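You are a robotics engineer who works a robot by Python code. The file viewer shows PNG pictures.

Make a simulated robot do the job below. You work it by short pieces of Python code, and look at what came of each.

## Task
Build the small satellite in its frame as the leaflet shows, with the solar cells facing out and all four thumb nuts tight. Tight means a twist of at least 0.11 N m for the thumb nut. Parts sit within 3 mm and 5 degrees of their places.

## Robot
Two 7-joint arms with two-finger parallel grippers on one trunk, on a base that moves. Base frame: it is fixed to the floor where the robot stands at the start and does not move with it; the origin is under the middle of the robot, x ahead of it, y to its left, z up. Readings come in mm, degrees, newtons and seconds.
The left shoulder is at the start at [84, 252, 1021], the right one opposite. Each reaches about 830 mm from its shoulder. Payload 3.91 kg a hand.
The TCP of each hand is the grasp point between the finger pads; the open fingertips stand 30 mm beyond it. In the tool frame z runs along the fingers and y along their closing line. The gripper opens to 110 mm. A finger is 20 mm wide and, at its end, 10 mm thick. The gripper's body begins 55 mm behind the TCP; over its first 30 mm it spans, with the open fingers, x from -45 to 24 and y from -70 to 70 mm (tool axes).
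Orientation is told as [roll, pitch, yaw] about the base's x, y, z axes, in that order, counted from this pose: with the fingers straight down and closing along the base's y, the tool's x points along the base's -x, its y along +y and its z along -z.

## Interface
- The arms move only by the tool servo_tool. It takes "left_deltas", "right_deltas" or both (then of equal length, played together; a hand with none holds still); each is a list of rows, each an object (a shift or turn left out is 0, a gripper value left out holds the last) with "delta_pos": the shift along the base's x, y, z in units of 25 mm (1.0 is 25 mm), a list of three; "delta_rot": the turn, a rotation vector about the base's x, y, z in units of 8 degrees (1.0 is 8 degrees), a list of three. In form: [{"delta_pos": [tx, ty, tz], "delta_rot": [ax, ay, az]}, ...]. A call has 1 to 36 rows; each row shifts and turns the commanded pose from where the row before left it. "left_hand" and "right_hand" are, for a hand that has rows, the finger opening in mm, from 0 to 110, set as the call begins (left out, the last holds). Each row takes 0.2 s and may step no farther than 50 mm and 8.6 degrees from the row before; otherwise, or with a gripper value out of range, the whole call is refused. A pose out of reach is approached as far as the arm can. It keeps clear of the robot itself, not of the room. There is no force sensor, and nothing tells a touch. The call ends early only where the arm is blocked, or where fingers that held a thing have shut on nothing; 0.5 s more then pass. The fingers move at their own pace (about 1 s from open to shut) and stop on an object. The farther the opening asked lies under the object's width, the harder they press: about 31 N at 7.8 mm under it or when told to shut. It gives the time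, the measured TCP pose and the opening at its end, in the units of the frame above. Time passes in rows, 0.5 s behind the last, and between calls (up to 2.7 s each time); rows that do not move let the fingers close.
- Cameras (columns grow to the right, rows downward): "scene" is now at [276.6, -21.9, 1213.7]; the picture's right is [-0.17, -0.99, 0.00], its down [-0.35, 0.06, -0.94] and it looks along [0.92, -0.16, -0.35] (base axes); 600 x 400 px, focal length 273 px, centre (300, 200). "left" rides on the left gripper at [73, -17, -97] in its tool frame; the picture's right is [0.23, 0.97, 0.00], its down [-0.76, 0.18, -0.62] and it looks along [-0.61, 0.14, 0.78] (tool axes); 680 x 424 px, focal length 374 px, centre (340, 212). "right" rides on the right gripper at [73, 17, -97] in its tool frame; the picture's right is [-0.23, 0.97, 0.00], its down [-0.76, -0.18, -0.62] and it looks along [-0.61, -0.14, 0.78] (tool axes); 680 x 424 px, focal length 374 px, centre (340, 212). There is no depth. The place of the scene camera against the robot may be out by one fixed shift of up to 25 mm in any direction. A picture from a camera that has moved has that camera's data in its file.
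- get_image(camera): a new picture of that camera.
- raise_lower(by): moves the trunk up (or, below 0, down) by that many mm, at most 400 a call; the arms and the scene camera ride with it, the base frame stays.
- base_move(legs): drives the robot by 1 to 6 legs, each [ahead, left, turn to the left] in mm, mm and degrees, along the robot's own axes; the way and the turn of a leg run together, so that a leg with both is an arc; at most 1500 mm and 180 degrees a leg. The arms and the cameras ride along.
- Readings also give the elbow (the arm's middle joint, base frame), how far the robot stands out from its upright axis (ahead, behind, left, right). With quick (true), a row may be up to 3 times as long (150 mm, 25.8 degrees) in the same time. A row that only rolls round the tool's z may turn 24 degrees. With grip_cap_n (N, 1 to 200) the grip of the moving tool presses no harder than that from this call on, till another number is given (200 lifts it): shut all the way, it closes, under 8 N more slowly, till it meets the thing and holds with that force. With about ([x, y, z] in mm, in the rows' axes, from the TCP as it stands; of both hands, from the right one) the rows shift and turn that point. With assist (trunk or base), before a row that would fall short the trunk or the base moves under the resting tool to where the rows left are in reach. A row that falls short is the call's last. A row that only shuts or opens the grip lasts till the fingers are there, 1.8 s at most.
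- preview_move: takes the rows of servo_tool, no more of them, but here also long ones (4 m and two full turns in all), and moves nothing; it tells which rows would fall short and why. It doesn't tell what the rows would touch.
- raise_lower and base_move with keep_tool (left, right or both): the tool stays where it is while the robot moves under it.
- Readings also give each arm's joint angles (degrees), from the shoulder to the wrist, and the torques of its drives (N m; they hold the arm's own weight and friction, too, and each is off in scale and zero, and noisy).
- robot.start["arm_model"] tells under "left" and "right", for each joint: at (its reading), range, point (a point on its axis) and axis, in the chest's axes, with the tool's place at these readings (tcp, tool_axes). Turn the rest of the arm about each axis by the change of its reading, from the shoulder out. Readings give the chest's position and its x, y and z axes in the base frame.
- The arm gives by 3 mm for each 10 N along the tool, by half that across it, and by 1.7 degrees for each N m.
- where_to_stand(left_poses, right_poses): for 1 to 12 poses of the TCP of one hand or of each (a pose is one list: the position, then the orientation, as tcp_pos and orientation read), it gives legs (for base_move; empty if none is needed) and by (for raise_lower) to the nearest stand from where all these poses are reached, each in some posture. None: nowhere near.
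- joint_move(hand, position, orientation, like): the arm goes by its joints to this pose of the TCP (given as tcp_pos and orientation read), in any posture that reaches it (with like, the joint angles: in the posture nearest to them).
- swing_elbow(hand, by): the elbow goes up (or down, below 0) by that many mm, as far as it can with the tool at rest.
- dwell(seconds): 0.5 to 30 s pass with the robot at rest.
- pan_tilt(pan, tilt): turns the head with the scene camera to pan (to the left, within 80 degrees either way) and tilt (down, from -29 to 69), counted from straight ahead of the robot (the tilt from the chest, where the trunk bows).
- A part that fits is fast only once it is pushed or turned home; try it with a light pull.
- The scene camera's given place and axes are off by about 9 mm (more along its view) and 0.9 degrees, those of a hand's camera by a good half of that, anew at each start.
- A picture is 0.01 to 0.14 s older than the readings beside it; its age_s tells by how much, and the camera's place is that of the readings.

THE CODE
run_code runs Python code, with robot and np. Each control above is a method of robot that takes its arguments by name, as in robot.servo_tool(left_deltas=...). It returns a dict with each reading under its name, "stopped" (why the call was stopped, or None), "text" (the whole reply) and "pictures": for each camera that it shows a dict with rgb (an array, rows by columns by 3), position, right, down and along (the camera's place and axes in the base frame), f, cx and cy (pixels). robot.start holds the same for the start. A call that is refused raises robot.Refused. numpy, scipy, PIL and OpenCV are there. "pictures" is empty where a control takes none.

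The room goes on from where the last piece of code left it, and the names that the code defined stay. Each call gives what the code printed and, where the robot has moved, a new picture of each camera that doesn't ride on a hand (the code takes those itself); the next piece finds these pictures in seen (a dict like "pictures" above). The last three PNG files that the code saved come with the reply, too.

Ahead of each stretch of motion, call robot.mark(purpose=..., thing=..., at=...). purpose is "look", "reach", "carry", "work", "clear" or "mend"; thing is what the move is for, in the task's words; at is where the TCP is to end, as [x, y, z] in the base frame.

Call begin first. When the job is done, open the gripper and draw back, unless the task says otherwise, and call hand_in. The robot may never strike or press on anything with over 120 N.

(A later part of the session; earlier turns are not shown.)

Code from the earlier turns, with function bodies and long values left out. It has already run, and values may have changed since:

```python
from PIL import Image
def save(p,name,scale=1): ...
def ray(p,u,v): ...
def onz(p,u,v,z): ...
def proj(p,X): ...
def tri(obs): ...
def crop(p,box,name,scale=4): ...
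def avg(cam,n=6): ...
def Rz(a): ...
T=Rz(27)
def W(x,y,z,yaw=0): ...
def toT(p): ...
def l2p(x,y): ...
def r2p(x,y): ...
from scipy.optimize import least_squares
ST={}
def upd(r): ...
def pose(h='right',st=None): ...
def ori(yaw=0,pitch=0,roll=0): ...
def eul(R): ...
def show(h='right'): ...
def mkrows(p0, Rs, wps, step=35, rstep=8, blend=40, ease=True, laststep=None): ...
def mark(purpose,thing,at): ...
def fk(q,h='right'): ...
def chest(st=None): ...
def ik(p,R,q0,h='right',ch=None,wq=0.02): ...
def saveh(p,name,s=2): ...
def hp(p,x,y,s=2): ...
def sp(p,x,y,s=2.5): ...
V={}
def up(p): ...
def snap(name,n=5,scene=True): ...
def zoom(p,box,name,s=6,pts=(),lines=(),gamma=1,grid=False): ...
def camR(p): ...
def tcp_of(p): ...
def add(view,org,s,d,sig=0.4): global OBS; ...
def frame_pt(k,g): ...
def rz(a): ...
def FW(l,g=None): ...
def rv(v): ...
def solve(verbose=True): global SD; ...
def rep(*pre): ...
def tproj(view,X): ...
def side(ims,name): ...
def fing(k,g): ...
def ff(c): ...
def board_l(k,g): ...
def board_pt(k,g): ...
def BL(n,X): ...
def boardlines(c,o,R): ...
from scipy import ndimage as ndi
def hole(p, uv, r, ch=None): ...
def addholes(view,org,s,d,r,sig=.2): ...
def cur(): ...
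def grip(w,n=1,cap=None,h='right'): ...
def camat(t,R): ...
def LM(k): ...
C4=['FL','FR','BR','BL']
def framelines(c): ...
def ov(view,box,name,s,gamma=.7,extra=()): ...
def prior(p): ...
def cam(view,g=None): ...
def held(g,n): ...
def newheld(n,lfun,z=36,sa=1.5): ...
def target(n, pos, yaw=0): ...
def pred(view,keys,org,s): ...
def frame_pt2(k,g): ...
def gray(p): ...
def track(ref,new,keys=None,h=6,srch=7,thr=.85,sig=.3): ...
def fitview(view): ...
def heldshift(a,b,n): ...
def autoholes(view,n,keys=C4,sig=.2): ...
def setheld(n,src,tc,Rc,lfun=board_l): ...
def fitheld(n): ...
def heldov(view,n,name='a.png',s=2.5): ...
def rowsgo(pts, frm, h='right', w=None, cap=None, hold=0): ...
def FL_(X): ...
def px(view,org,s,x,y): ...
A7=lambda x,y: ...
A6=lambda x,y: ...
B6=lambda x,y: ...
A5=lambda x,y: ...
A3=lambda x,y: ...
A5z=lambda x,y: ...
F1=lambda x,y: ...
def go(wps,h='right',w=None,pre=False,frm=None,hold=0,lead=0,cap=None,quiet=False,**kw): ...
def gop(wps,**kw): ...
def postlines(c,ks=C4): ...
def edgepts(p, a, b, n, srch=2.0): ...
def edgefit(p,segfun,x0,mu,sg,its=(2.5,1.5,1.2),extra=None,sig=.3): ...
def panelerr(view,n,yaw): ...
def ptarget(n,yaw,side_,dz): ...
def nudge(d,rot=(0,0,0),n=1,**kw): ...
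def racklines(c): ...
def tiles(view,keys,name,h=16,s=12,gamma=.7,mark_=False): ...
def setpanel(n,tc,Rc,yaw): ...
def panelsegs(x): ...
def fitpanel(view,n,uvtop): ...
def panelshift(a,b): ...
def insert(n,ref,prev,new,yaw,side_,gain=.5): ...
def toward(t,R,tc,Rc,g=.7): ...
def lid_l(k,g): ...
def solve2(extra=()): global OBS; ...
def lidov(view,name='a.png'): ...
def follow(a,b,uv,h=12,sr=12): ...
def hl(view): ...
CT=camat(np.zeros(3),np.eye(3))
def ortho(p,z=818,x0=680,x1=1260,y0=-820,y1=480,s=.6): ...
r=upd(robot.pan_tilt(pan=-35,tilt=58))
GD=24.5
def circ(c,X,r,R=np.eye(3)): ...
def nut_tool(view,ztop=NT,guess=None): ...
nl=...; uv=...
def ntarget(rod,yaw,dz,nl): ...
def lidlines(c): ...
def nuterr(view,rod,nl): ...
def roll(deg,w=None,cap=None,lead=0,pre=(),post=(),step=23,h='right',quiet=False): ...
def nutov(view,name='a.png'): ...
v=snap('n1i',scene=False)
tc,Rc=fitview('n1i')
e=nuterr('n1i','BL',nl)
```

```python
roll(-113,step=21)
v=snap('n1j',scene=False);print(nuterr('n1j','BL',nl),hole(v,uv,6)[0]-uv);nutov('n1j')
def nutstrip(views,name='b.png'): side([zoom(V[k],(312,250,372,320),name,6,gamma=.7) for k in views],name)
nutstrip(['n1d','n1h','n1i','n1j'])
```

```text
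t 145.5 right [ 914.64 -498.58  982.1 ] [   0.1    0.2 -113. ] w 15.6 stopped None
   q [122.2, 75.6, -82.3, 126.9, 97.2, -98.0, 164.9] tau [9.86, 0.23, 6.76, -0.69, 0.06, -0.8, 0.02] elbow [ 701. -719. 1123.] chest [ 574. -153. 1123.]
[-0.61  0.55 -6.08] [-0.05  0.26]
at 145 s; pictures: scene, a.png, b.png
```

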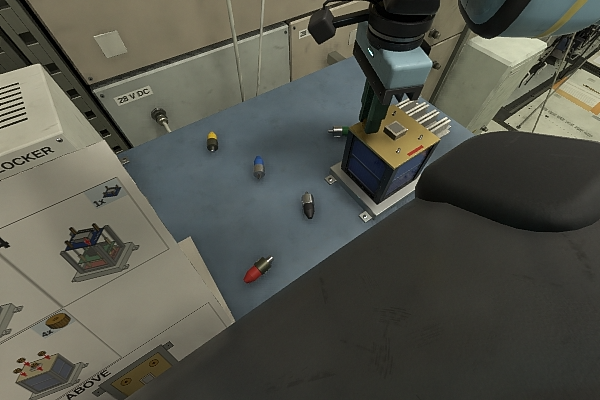

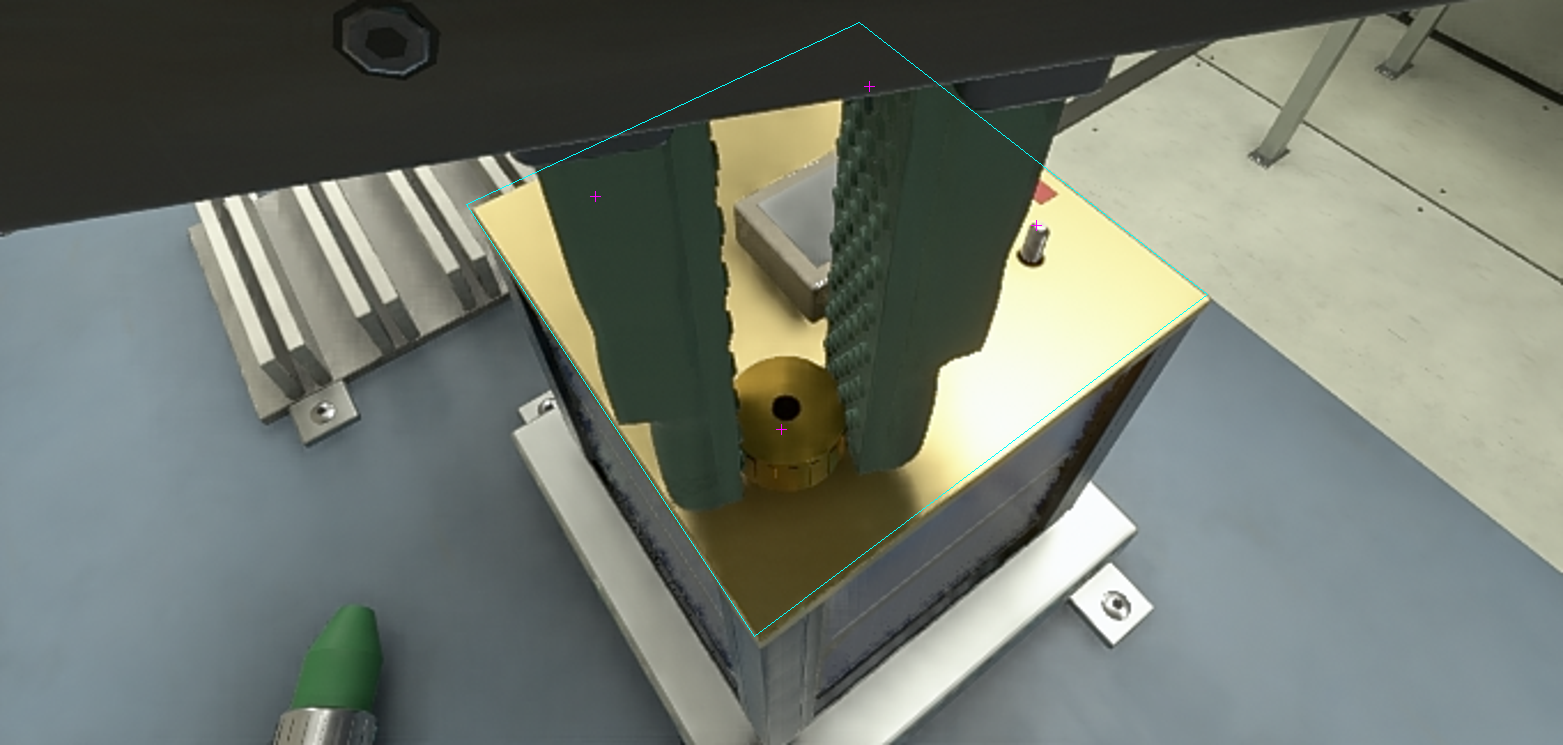

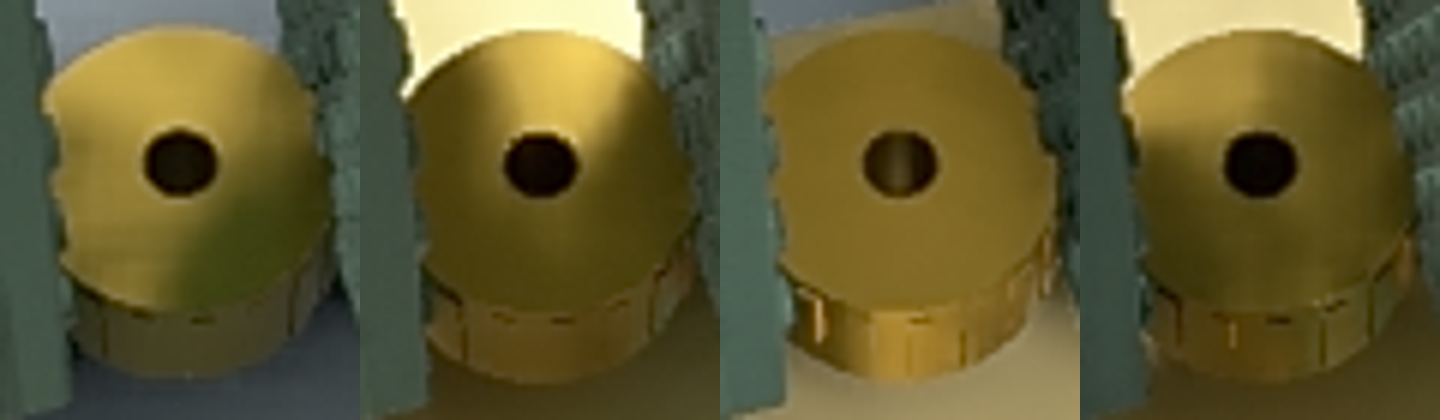

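```python
def nutheight(view,rod):
    c=cam(view); P_=LM('F.rt'+rod)
    _,_,u,ax=nut_tool(view,957,guess=np.r_[P_[:2],957])
    s=least_squares(lambda z:proj(c,np.r_[P_[:2],z])-u,[957.]); return round(float(s.x[0]),2),s.fun.round(2)
roll(321,w=24,lead=1)
v=snap('n1k',scene=False);track('n1e','n1k',h=6);tc,Rc=fitview('n1k');print(nuterr('n1k','BL',nl),nutheight('n1h','BL'),nutheight('n1k','BL'));nutov('n1k')
nutstrip(['n1h','n1k'])
```

```text
t 149.5 right [ 913.07 -499.46  981.8 ] [   0.    -0.1 -151.9] w 23.9 stopped None
   q [118.2, 75.3, -77.8, 126.8, 96.9, -99.5, -155.8] tau [10.69, -0.17, 7.07, -0.49, -0.02, -0.01, -0.05] elbow [ 705. -720. 1117.] chest [ 574. -153. 1122.]
tracked ['F.rtBR', 'nutC', 'F.scBR', 'F.eiBR', 'F.eoBR', 'F.scFL', 'F.eoFL', 'F.eiFL', 'F.baBR', 'lcBL', 'lcBR']
n1k n 11 med 0.18 d [ 0.58  0.32 -0.97 -0.05 -0.07  0.01] dropped []
[-0.55 -0.29 -6.37] (964.51, array([11.83,  0.01])) (963.83, array([10.88, -0.01]))
at 149 s; pictures: scene, a.png, b.png
```

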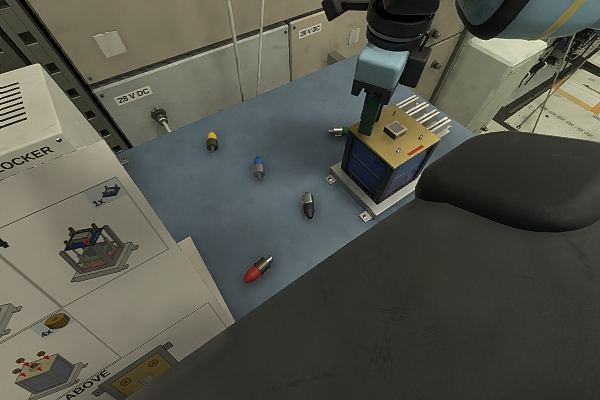

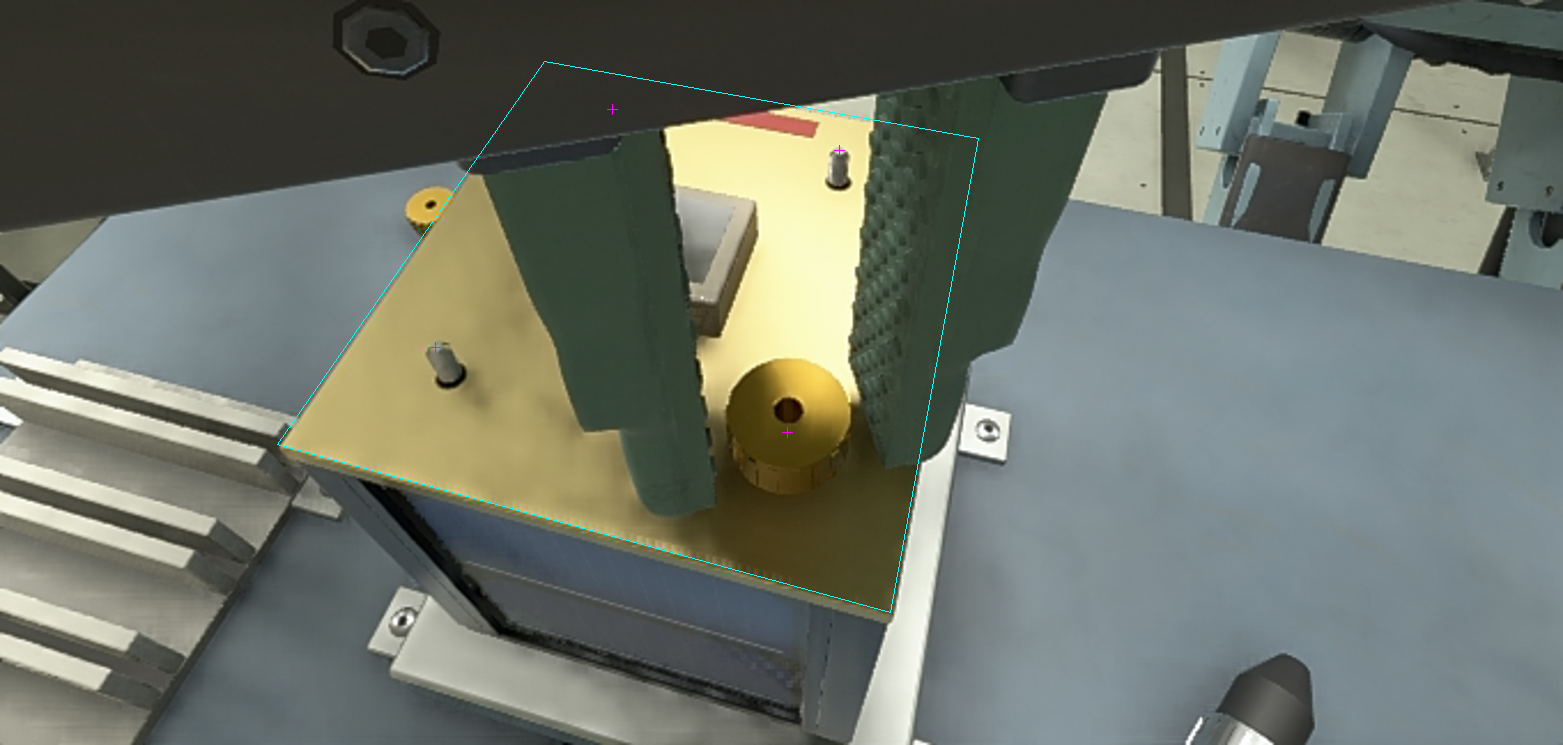

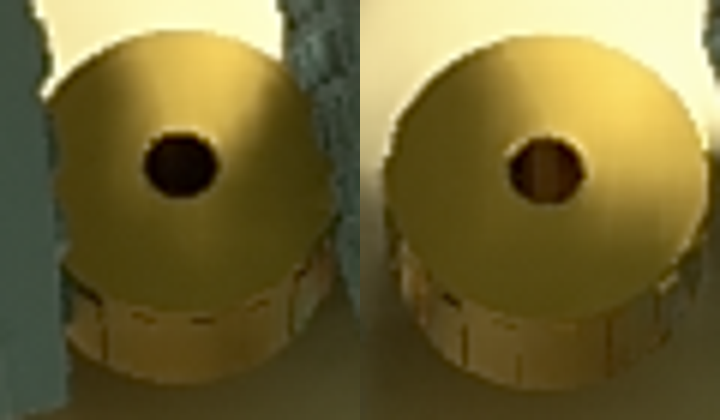

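```python
def nutheight(view,rod,z0=956.5):
    c=cam(view); P_=LM('F.rt'+rod)
    u,ax=hole(V[view],proj(c,np.r_[P_[:2],z0]),6)
    s=least_squares(lambda z:proj(c,np.r_[P_[:2],z])-u,[957.]); return round(float(s.x[0]),2),s.fun.round(2),ax
print(nutheight('n1h','BL'),nutheight('n1k','BL'))
rowsgo([((.3,.15,-.7),None)],(np.zeros(3),np.eye(3)),w=0,hold=1)
v=snap('n1l',scene=False);track('n1e','n1l',h=6);tc,Rc=fitview('n1l');print(nutheight('n1l','BL'))
roll(-321,step=22)
v=snap('n1m',scene=False);nutov('n1m');nutstrip(['n1k','n1l','n1m'])
cv=tiles('n1m',['F.rtFL','F.scFL','F.baFL','F.baBR','rk1',FW([-50.4,50.4,123])],'c.png',h=18,s=14,gamma=.9)
```

```text
(957.31, array([-0.47, -0.  ]), array([11.14, 12.53])) (956.53, array([-0.77,  0.  ]), array([11.33, 12.69]))
t 150.4 right [ 913.25 -499.11  981.8 ] [   0.    -0.2 -151.8] w 15.7 stopped None
   q [118.2, 75.2, -77.8, 126.8, 96.9, -99.5, -155.9] tau [10.59, -0.37, 7.06, -0.6, 0.02, 0.06, 0.04] elbow [ 705. -720. 1117.] chest [ 574. -153. 1122.]
tracked ['F.rtBR', 'nutC', 'F.scBR', 'F.eiBR', 'F.eoBR', 'F.scFL', 'F.eoFL', 'F.eiFL', 'F.baBR', 'F.baFL', 'lcBL', 'lcBR']
n1l n 12 med 0.21 d [ 0.4   0.06 -0.47 -0.07 -0.07 -0.01] dropped []
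(956.72, array([-0.68,  0.  ]), array([11.29, 12.85]))
t 154.6 right [ 913.48 -498.66  979.9 ] [   0.2   -0.3 -112.9] w 15.6 stopped None
   q [122.3, 75.4, -83.2, 127.0, 96.7, -97.8, 165.1] tau [13.23, -0.46, 8.89, -0.55, 0.0, -0.14, -0.01] elbow [ 703. -719. 1125.] chest [ 574. -154. 1125.]
at 155 s; pictures: scene, a.png, b.png, c.png
```

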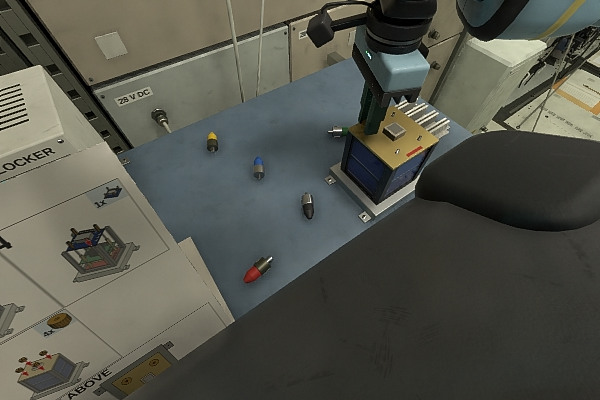

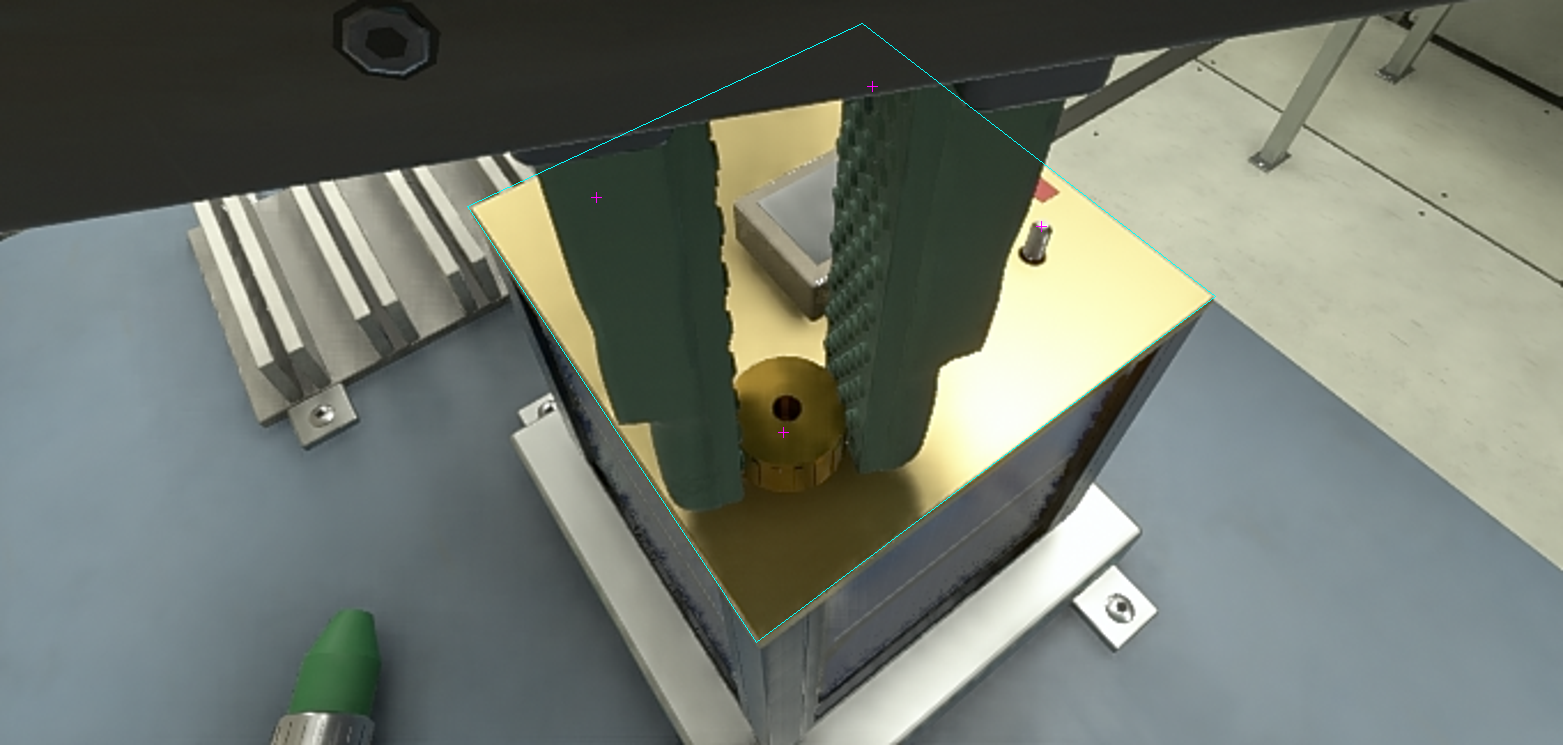

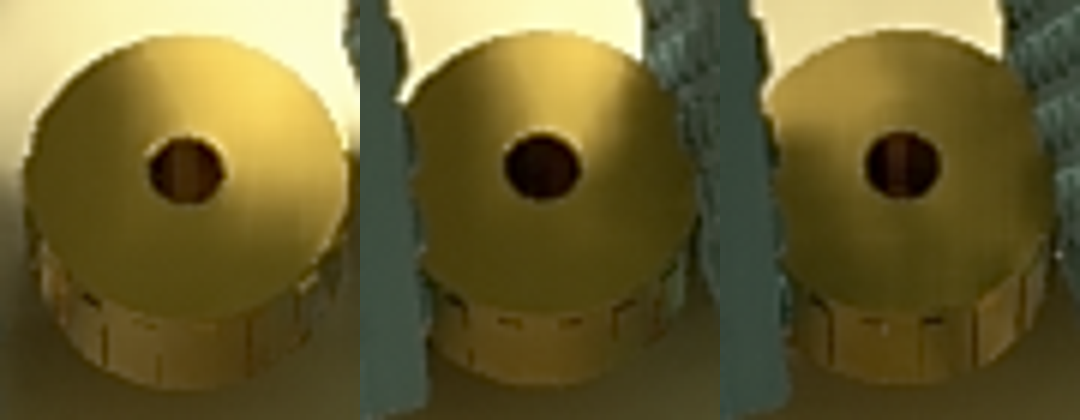

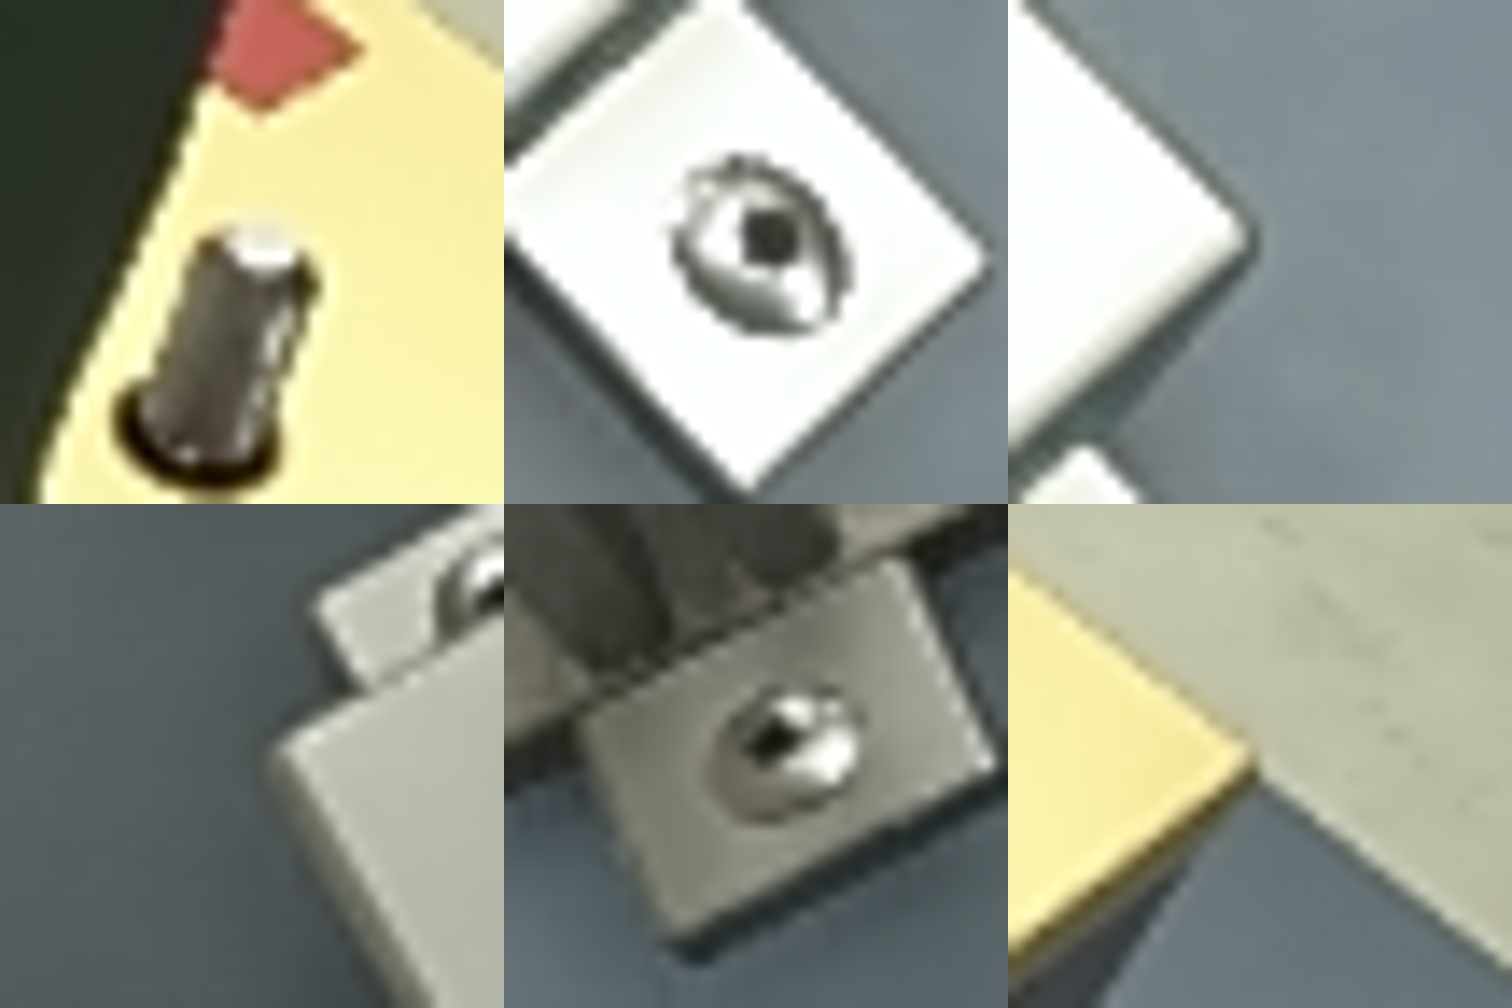

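```python
CNT=[0]
def regrip(rod,ref,deg=321,w=24,lift=0):
    CNT[0]+=1;n='q%d'%CNT[0]
    if lift: roll(deg,w=w,lead=1,pre=[(0,0,lift)],post=[(0,0,-lift)],quiet=True)
    else: roll(deg,w=w,lead=1,quiet=True)
    snap(n,scene=False);track(ref,n,h=6);tc,Rc=fitview(n);hh=nutheight(n,rod)
    d=np.r_[LM('F.rt'+rod)[:2],hh[0]+GD-.4]-tc;print('height',hh,'d',d)
    d[:2]*=.5
    rowsgo([(d,None)],(np.zeros(3),np.eye(3)),w=0,hold=1)
    snap(n+'c',scene=False);return n
def stroke(n,deg=321):
    roll(-deg,step=22);snap(n+'e',scene=False);nutstrip([n,n+'c',n+'e'])
n=regrip('BL','n1e');stroke(n)
```

```text
tracked ['F.rtBR', 'nutC', 'F.scBR', 'F.eiBR', 'F.eoBR', 'F.scFL', 'F.eoFL', 'F.eiFL', 'F.baBR', 'lcBL', 'lcBR']
q1 n 11 med 0.21 d [ 0.54  0.37  0.2  -0.03 -0.05  0.06] dropped []
height (956.07, array([-0.65,  0.  ]), array([11.48, 12.62])) d [ 0.66  0.18 -0.9 ]
t 160.3 right [ 913.25 -498.43  979.5 ] [   0.    -0.3 -152. ] w 15.9 stopped None
   q [118.3, 75.2, -78.4, 126.7, 96.8, -99.2, -156.1] tau [10.83, 0.02, 7.34, -1.49, -0.61, -0.06, -0.07] elbow [ 705. -718. 1118.] chest [ 573. -153. 1123.]
t 164.0 right [ 914.23 -499.38  979.4 ] [   0.1   -0.1 -113. ] w 15.9 stopped None
   q [122.4, 75.5, -83.2, 126.9, 96.9, -97.8, 165.0] tau [11.42, -0.72, 8.17, -0.77, -0.15, -0.02, 0.05] elbow [ 703. -721. 1126.] chest [ 574. -154. 1124.]
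at 164 s; pictures: scene, b.png
```

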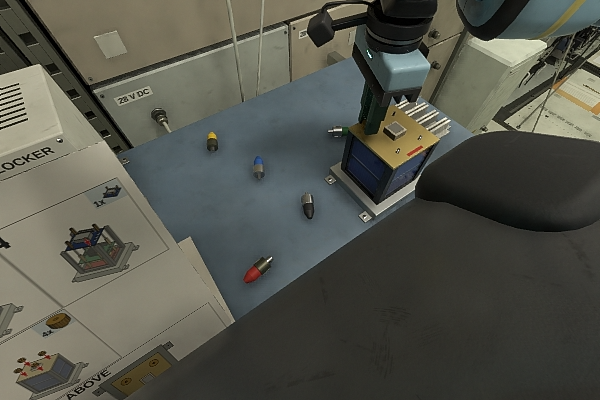

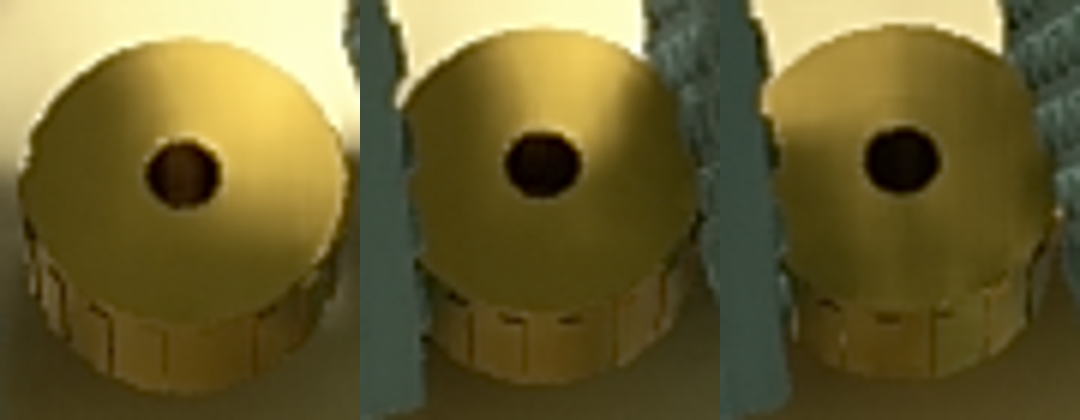

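```python
n=regrip('BL','n1e');nutstrip(['n1k','q1',n,n+'c'])
```

```text
tracked ['F.rtBR', 'nutC', 'F.scBR', 'F.eiBR', 'F.eoBR', 'F.scFL', 'F.eoFL', 'F.eiFL', 'F.baBR', 'lcBL']
q2 n 10 med 0.21 d [ 0.01  0.15  0.29  0.03 -0.07 -0.01] dropped []
height (955.41, array([-0.66,  0.  ]), array([11.09, 12.71])) d [-0.19  0.07 -0.37]
t 168.8 right [ 914.41 -499.02  979.8 ] [   0.1   -0.5 -151.9] w 16.1 stopped None
   q [117.9, 75.0, -78.1, 126.6, 96.7, -99.4, -156.0] tau [10.77, 0.19, 7.08, -0.32, -0.03, -0.01, 0.03] elbow [ 706. -719. 1118.] chest [ 574. -153. 1123.]
at 169 s; pictures: scene, b.png
```

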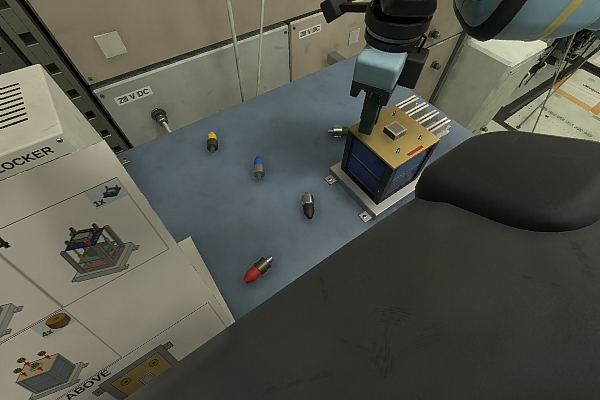

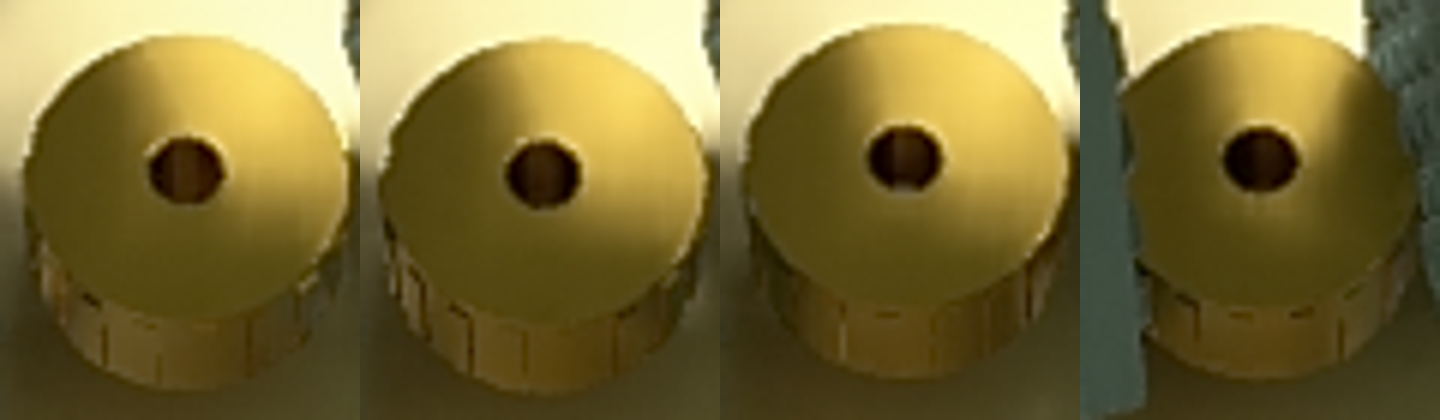

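```python
stroke(n)
```

```text
t 172.8 right [ 914.46 -499.16  979.2 ] [  -0.1   -0.3 -113.1] w 15.6 stopped None
   q [124.0, 75.4, -84.8, 126.8, 97.3, -97.6, 165.1] tau [11.68, -1.01, 7.95, -0.7, -0.14, 0.02, -0.07] elbow [ 703. -722. 1126.] chest [ 574. -153. 1123.]
at 173 s; pictures: scene, b.png
```

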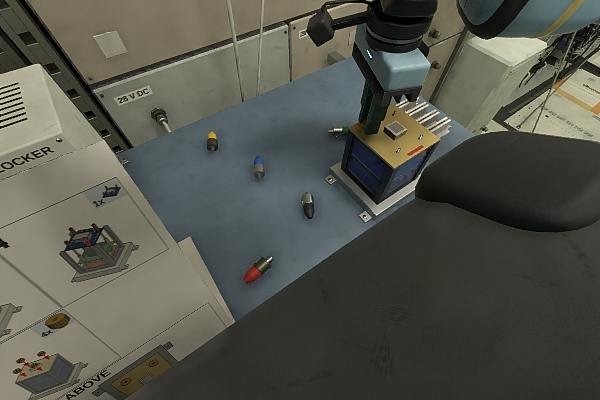

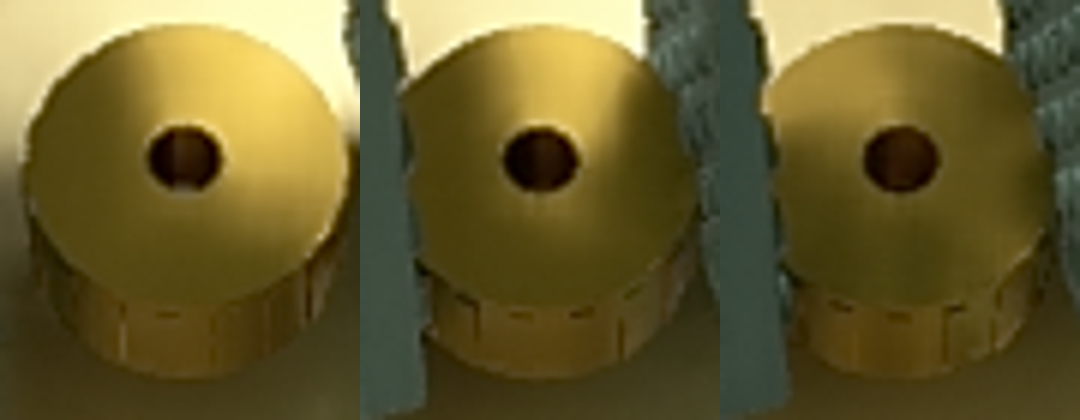

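```python
print([k for k in V.keys()][-14:])
print(ST.keys())
show('right')
```

```text
['n1f', 'n1g', 'n1h', 'n1i', 'n1j', 'n1k', 'n1l', 'n1m', 'q1', 'q1c', 'q1e', 'q2', 'q2c', 'q2e']
dict_keys(['stopped', 'text', 't', 'left_tcp_pos', 'left_orientation', 'left_width', 'left_joint angles', 'left_joint torques', 'left_elbow', 'right_tcp_pos', 'right_orientation', 'right_width', 'right_joint angles', 'right_joint torques', 'right_elbow', 'trunk travel left (down, up)', 'robot x, y, heading', 'stands out', 'chest position', 'chest axes', 'head pan, tilt', "left joints allow a turn about the tool's z of", 'cut short', "right joints allow a turn about the tool's z of"])
t 172.8 right [ 914.46 -499.16  979.2 ] [  -0.1   -0.3 -113.1] w 15.6 stopped None
   q [124.0, 75.4, -84.8, 126.8, 97.3, -97.6, 165.1] tau [11.68, -1.01, 7.95, -0.7, -0.14, 0.02, -0.07] elbow [ 703. -722. 1126.] chest [ 574. -153. 1123.]
at 173 s; pictures: none, as the robot has not moved
```

```python
r=robot.get_image('right'); print(r.keys()); print(r['text'][:1500])
nutstrip(['q1','q1c','q1e','q2','q2c','q2e'])
zoom(V['q2e'],(0,0,680,424),'a.png',2,gamma=.8)
```

```text
Traceback (most recent call last):
  File "code104", line 1, in <module>
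    r=robot.get_image('right'); print(r.keys()); print(r['text'][:1500])
TypeError: Robot.__getattr__.<locals>.call() takes 0 positional arguments but 1 was given
at 173 s; pictures: none, as the robot has not moved
```

```python
r=robot.get_image(camera='right'); print(r.keys()); print(r['text'][:1500])
nutstrip(['q1','q1c','q1e','q2','q2c','q2e'])
zoom(V['q2e'],(0,0,680,424),'a.png',2,gamma=.8)
```

```text
dict_keys(['stopped', 'text', 'taken', 'pictures'])
taken
at 173 s; pictures: a.png
```

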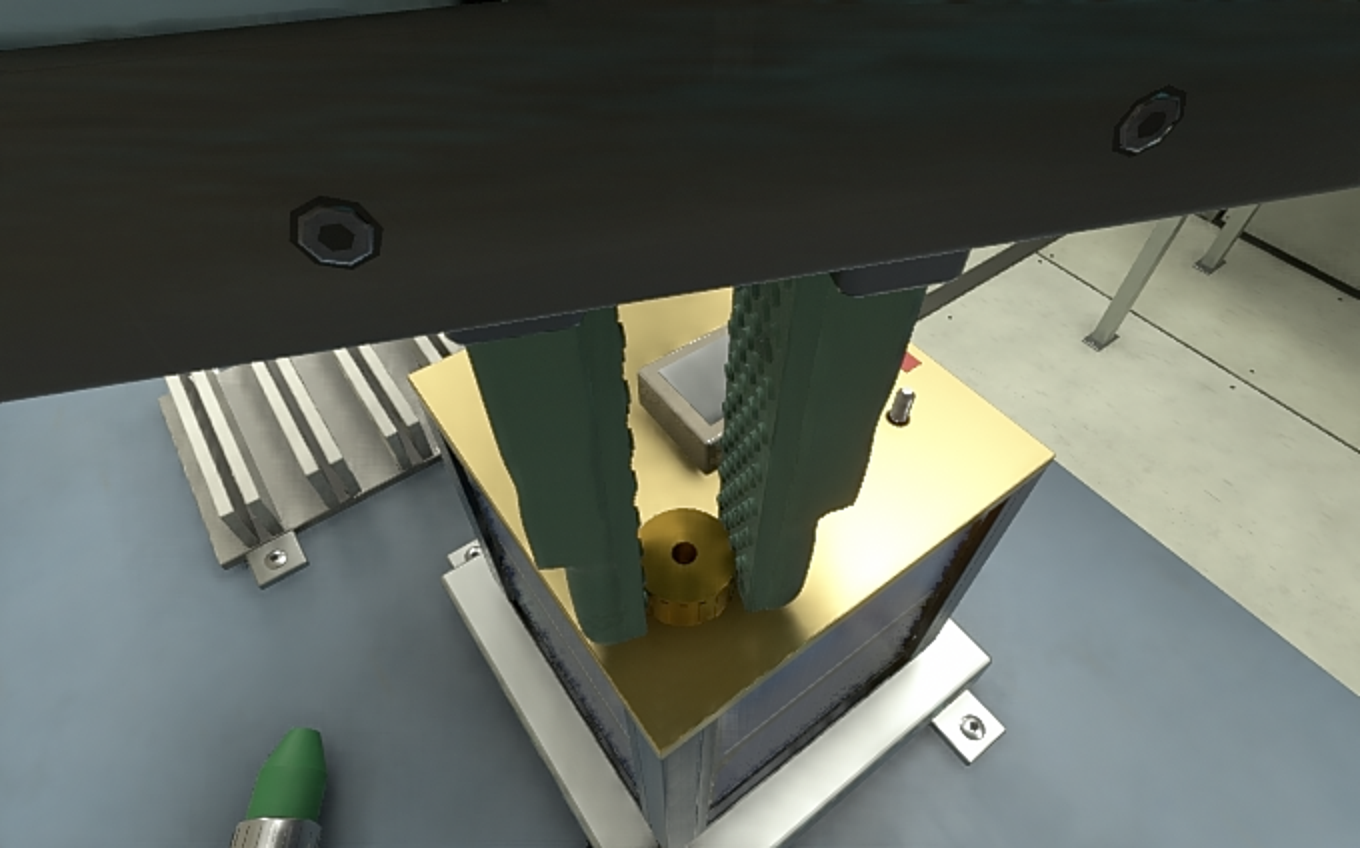

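View b.png

```text
The path b.png is not an absolute path, it should start with `/`. Maybe you meant /b.png?
```

```python
import os; print(os.getcwd())
side([zoom(V[k],(312,250,372,320),'c.png',6,gamma=.6) for k in ['q1c','q1e','q2c','q2e']],'c.png')
```

```text
/workdir/runs/start0
at 173 s; pictures: c.png
```

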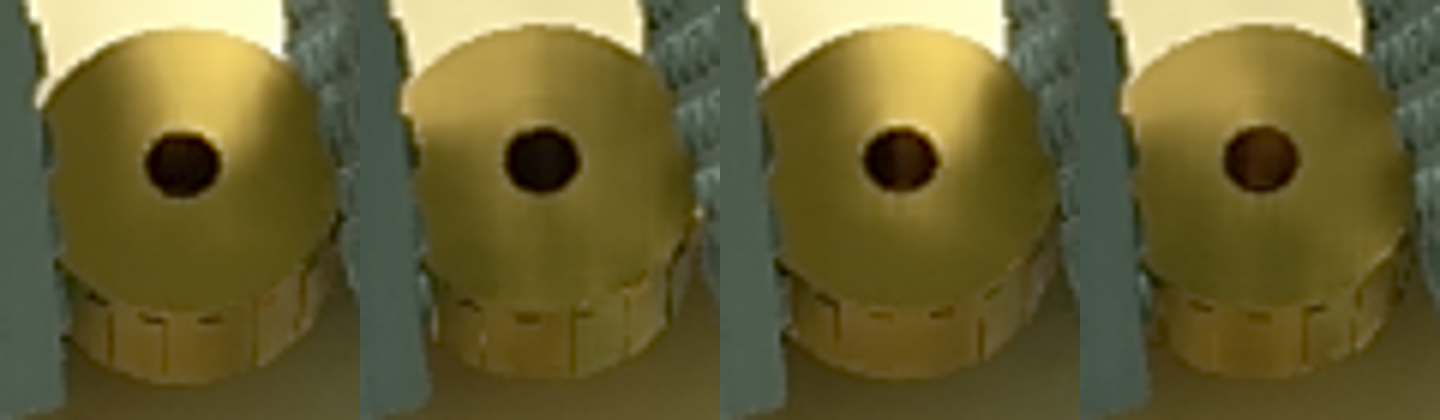

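```python
mark('work','thumb nut',[914,-498.7,979])
n=regrip('BL','n1e')
```

```text
tracked ['F.rtBR', 'nutC', 'F.scBR', 'F.eiBR', 'F.eoBR', 'F.scFL', 'F.eoFL', 'F.eiFL', 'F.baBR', 'lcBL']
q3 n 10 med 0.21 d [-0.39  1.1  -0.11 -0.03 -0.13  0.04] dropped []
height (954.92, array([-0.64,  0.  ]), array([11.14, 12.8 ])) d [-0.15 -0.14 -0.66]
t 178.3 right [ 913.74 -499.47  979.3 ] [   0.    -0.5 -151.9] w 15.8 stopped None
   q [119.9, 75.2, -79.9, 126.7, 97.0, -99.0, -156.0] tau [9.85, 0.07, 6.58, -1.29, -0.48, 0.1, -0.06] elbow [ 706. -719. 1118.] chest [ 574. -153. 1121.]
at 178 s; pictures: scene
```

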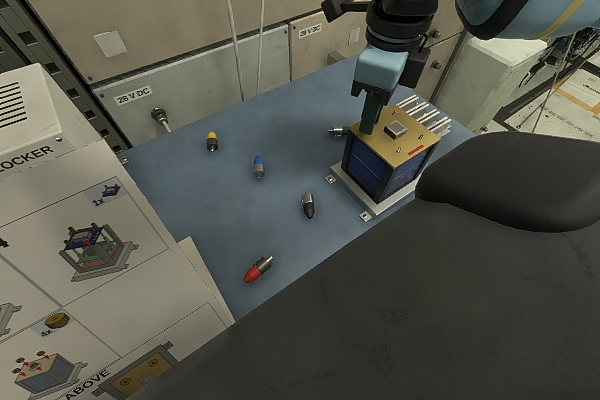

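```python
roll(-101,step=20);snap(n+'e',scene=False)
print(ST['right_joint torques'])
side([zoom(V[k],(312,250,372,320),'c.png',6,gamma=.6) for k in [n,n+'c',n+'e']],'c.png')
```

```text
t 179.9 right [ 913.83 -498.62  979.7 ] [ -0.2  -0.4 106.9] w 15.6 stopped None
   q [119.1, 75.5, -79.0, 126.9, 97.0, -98.5, -55.0] tau [10.35, 0.99, 7.13, -0.44, -0.08, -0.64, 0.02] elbow [ 702. -720. 1119.] chest [ 574. -153. 1121.]
[10.35, 0.99, 7.13, -0.44, -0.08, -0.64, 0.02]
at 180 s; pictures: scene, c.png
```

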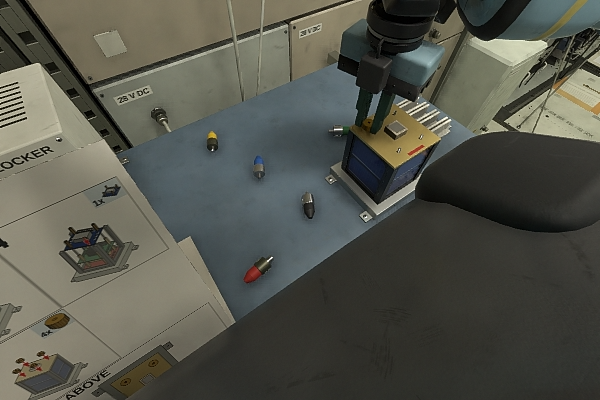

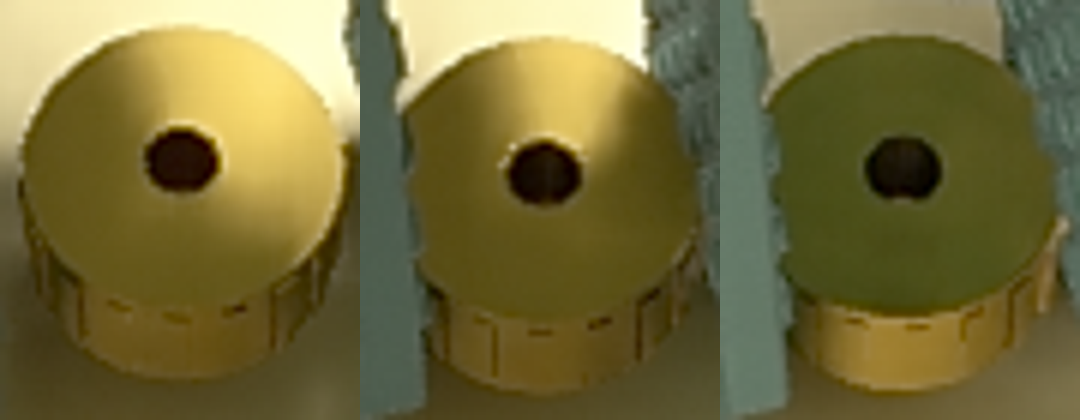

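```python
roll(-110,step=20);snap(n+'f',scene=False)
side([zoom(V[k],(312,250,372,320),'c.png',6,gamma=.6) for k in [n,n+'c',n+'e',n+'f']],'c.png')
```

```text
t 181.6 right [ 913.43 -499.2   980.4 ] [-0.  -0.2 -2.8] w 16.5 stopped None
   q [120.4, 75.6, -80.9, 127.1, 96.7, -98.1, 54.7] tau [10.08, 0.9, 7.07, -0.73, -0.2, -0.52, 0.14] elbow [ 705. -718. 1121.] chest [ 573. -153. 1123.]
at 182 s; pictures: scene, c.png
```

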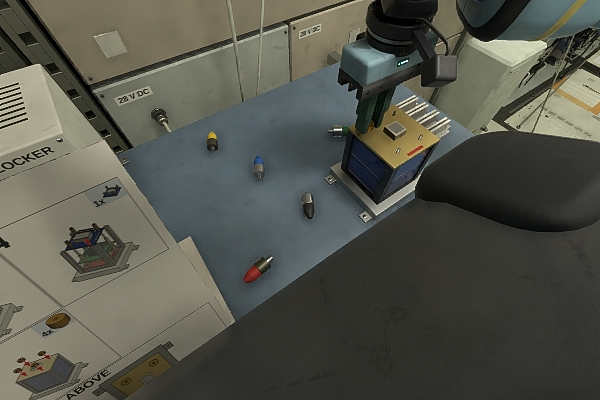

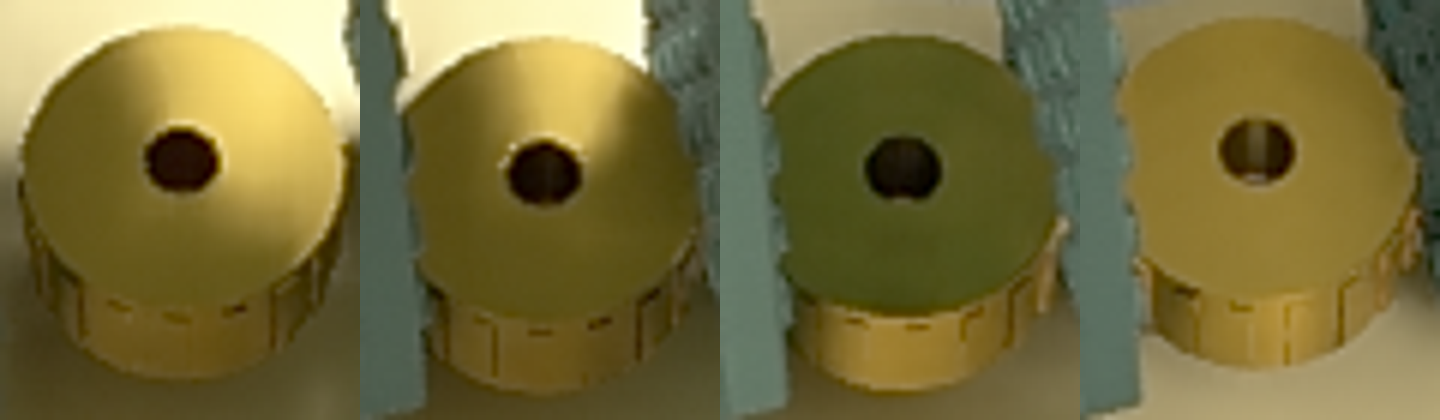

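```python
def taus(k=4,h='right'):
    o=[]
    for i in range(k):
        r=upd(robot.dwell(seconds=.5)); o.append(r[h+'_joint torques'][6])
    print('tau7',o,'mean',np.mean(o).round(3),'w',r[h+'_width'],'t',r['t']); return o
taus(5)
for k in V:
    if 'st' in V[k] and k[0] in 'nql': print(k,V[k]['st']['right_joint angles'][6],V[k]['st']['right_joint torques'][6],V[k]['st']['right_width'])
```

```text
tau7 [0.11, 0.07, 0.05, 0.05, 0.04] mean 0.064 w 16.2 t 184.2
l1 29.0 0.04 20.2
l2 27.0 0.03 44.1
l3 27.0 -0.01 24.2
l4 48.3 -0.03 24.2
l5 48.3 -0.05 24.2
l6 48.0 0.0 24.2
n1a -58.5 0.04 64.2
n1b -95.4 0.04 36.0
n1c -95.5 0.04 36.0
n1d -95.5 0.01 15.8
n1e -155.7 0.04 15.8
n1f -155.8 -0.05 15.8
n1g -155.9 -0.04 15.8
n1h -155.9 -0.04 15.8
n1i 52.2 -0.01 15.6
n1j 164.9 0.02 15.6
n1k -155.8 -0.05 23.9
n1l -155.9 0.04 15.7
n1m 165.1 -0.01 15.6
q1 -156.0 0.02 23.6
q1c -156.1 -0.07 15.9
q1e 165.0 0.05 15.9
q2 -156.0 -0.02 23.5
q2c -156.0 0.03 16.1
q2e 165.1 -0.07 15.6
q3 -155.9 0.04 23.7
q3c -156.0 -0.06 15.8
q3e -55.0 0.02 15.6
q3f 54.7 0.14 16.5
at 184 s; pictures: scene
```

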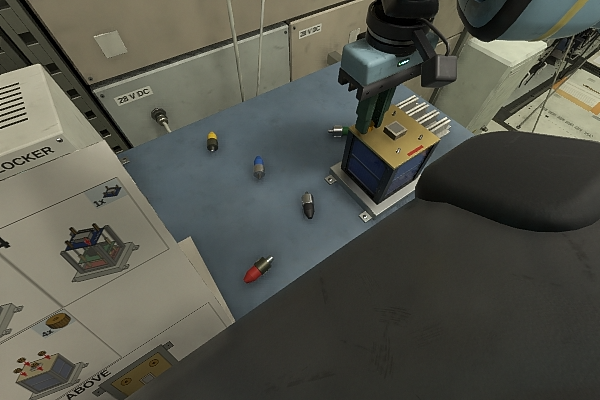

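```python
roll(-45,step=15,cap=28,w=0,lead=1);snap(n+'g',scene=False)
side([zoom(V[k],(312,250,372,320),'c.png',6,gamma=.6) for k in [n+'c',n+'e',n+'f',n+'g']],'c.png')
```

```text
t 185.3 right [ 913.92 -499.33  980.4 ] [  0.3  -0.2 -48. ] w 15.5 stopped None
   q [122.1, 75.7, -82.6, 127.0, 96.9, -97.8, 99.9] tau [10.15, 0.22, 7.07, -0.9, -0.14, -0.56, 0.08] elbow [ 703. -721. 1121.] chest [ 574. -153. 1122.]
at 185 s; pictures: scene, c.png
```

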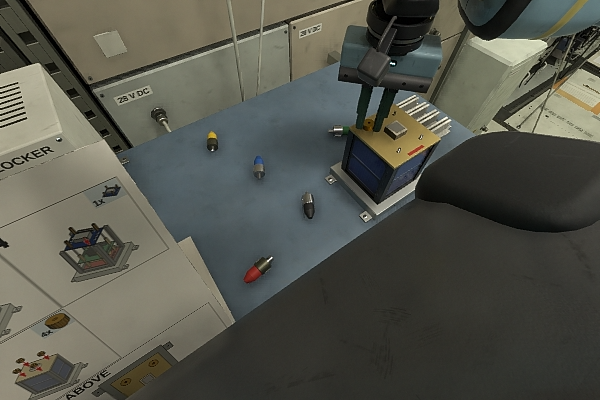

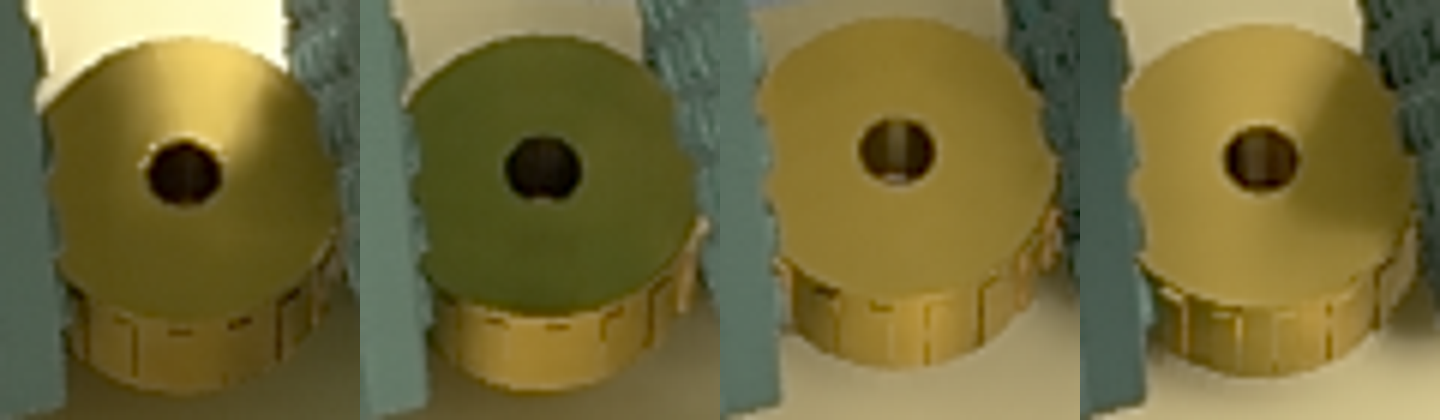

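```python
def unwrap(view,r=8.8,zl=None):
    c=cam(view);tc,Rc=c['tcp']
    nl,X,uv,ax=nut_tool(view,ztop=tc[2]-(GD if zl is None else zl))
    cd=c['position']-X; a0=np.degrees(np.arctan2(cd[1],cd[0]))
    th=np.radians(a0+np.arange(-70,70.01,.25)); s=np.arange(-2,7,.05)
    rr=np.where(s<0,r+s,r)[:,None]; zz=np.where(s<0,0,-s)[:,None]
    P_=X+np.stack([rr*np.cos(th),rr*np.sin(th),zz+0*th],-1)
    u=proj(c,P_); im=ndi.map_coordinates(gray(V[view]),[u[...,1]-.5,u[...,0]-.5],order=3)
    return im,a0
ims=[]
for k in ['q2c','q2e','q3c','q3e','q3f','q3g']:
    im,a0=unwrap(k); im=im/ndi.gaussian_filter(im,(12,25)); ims.append(np.clip((im-.6)/.7,0,1)*255); print(k,round(a0,1))
Image.fromarray(np.vstack(ims).astype(np.uint8)).resize((1122,1080)).save('a.png')
```

```text
q2c 18.4
q2e 53.5
q3c 17.8
q3e -82.5
q3f 164.1
q3g 119.2
at 185 s; pictures: a.png
```

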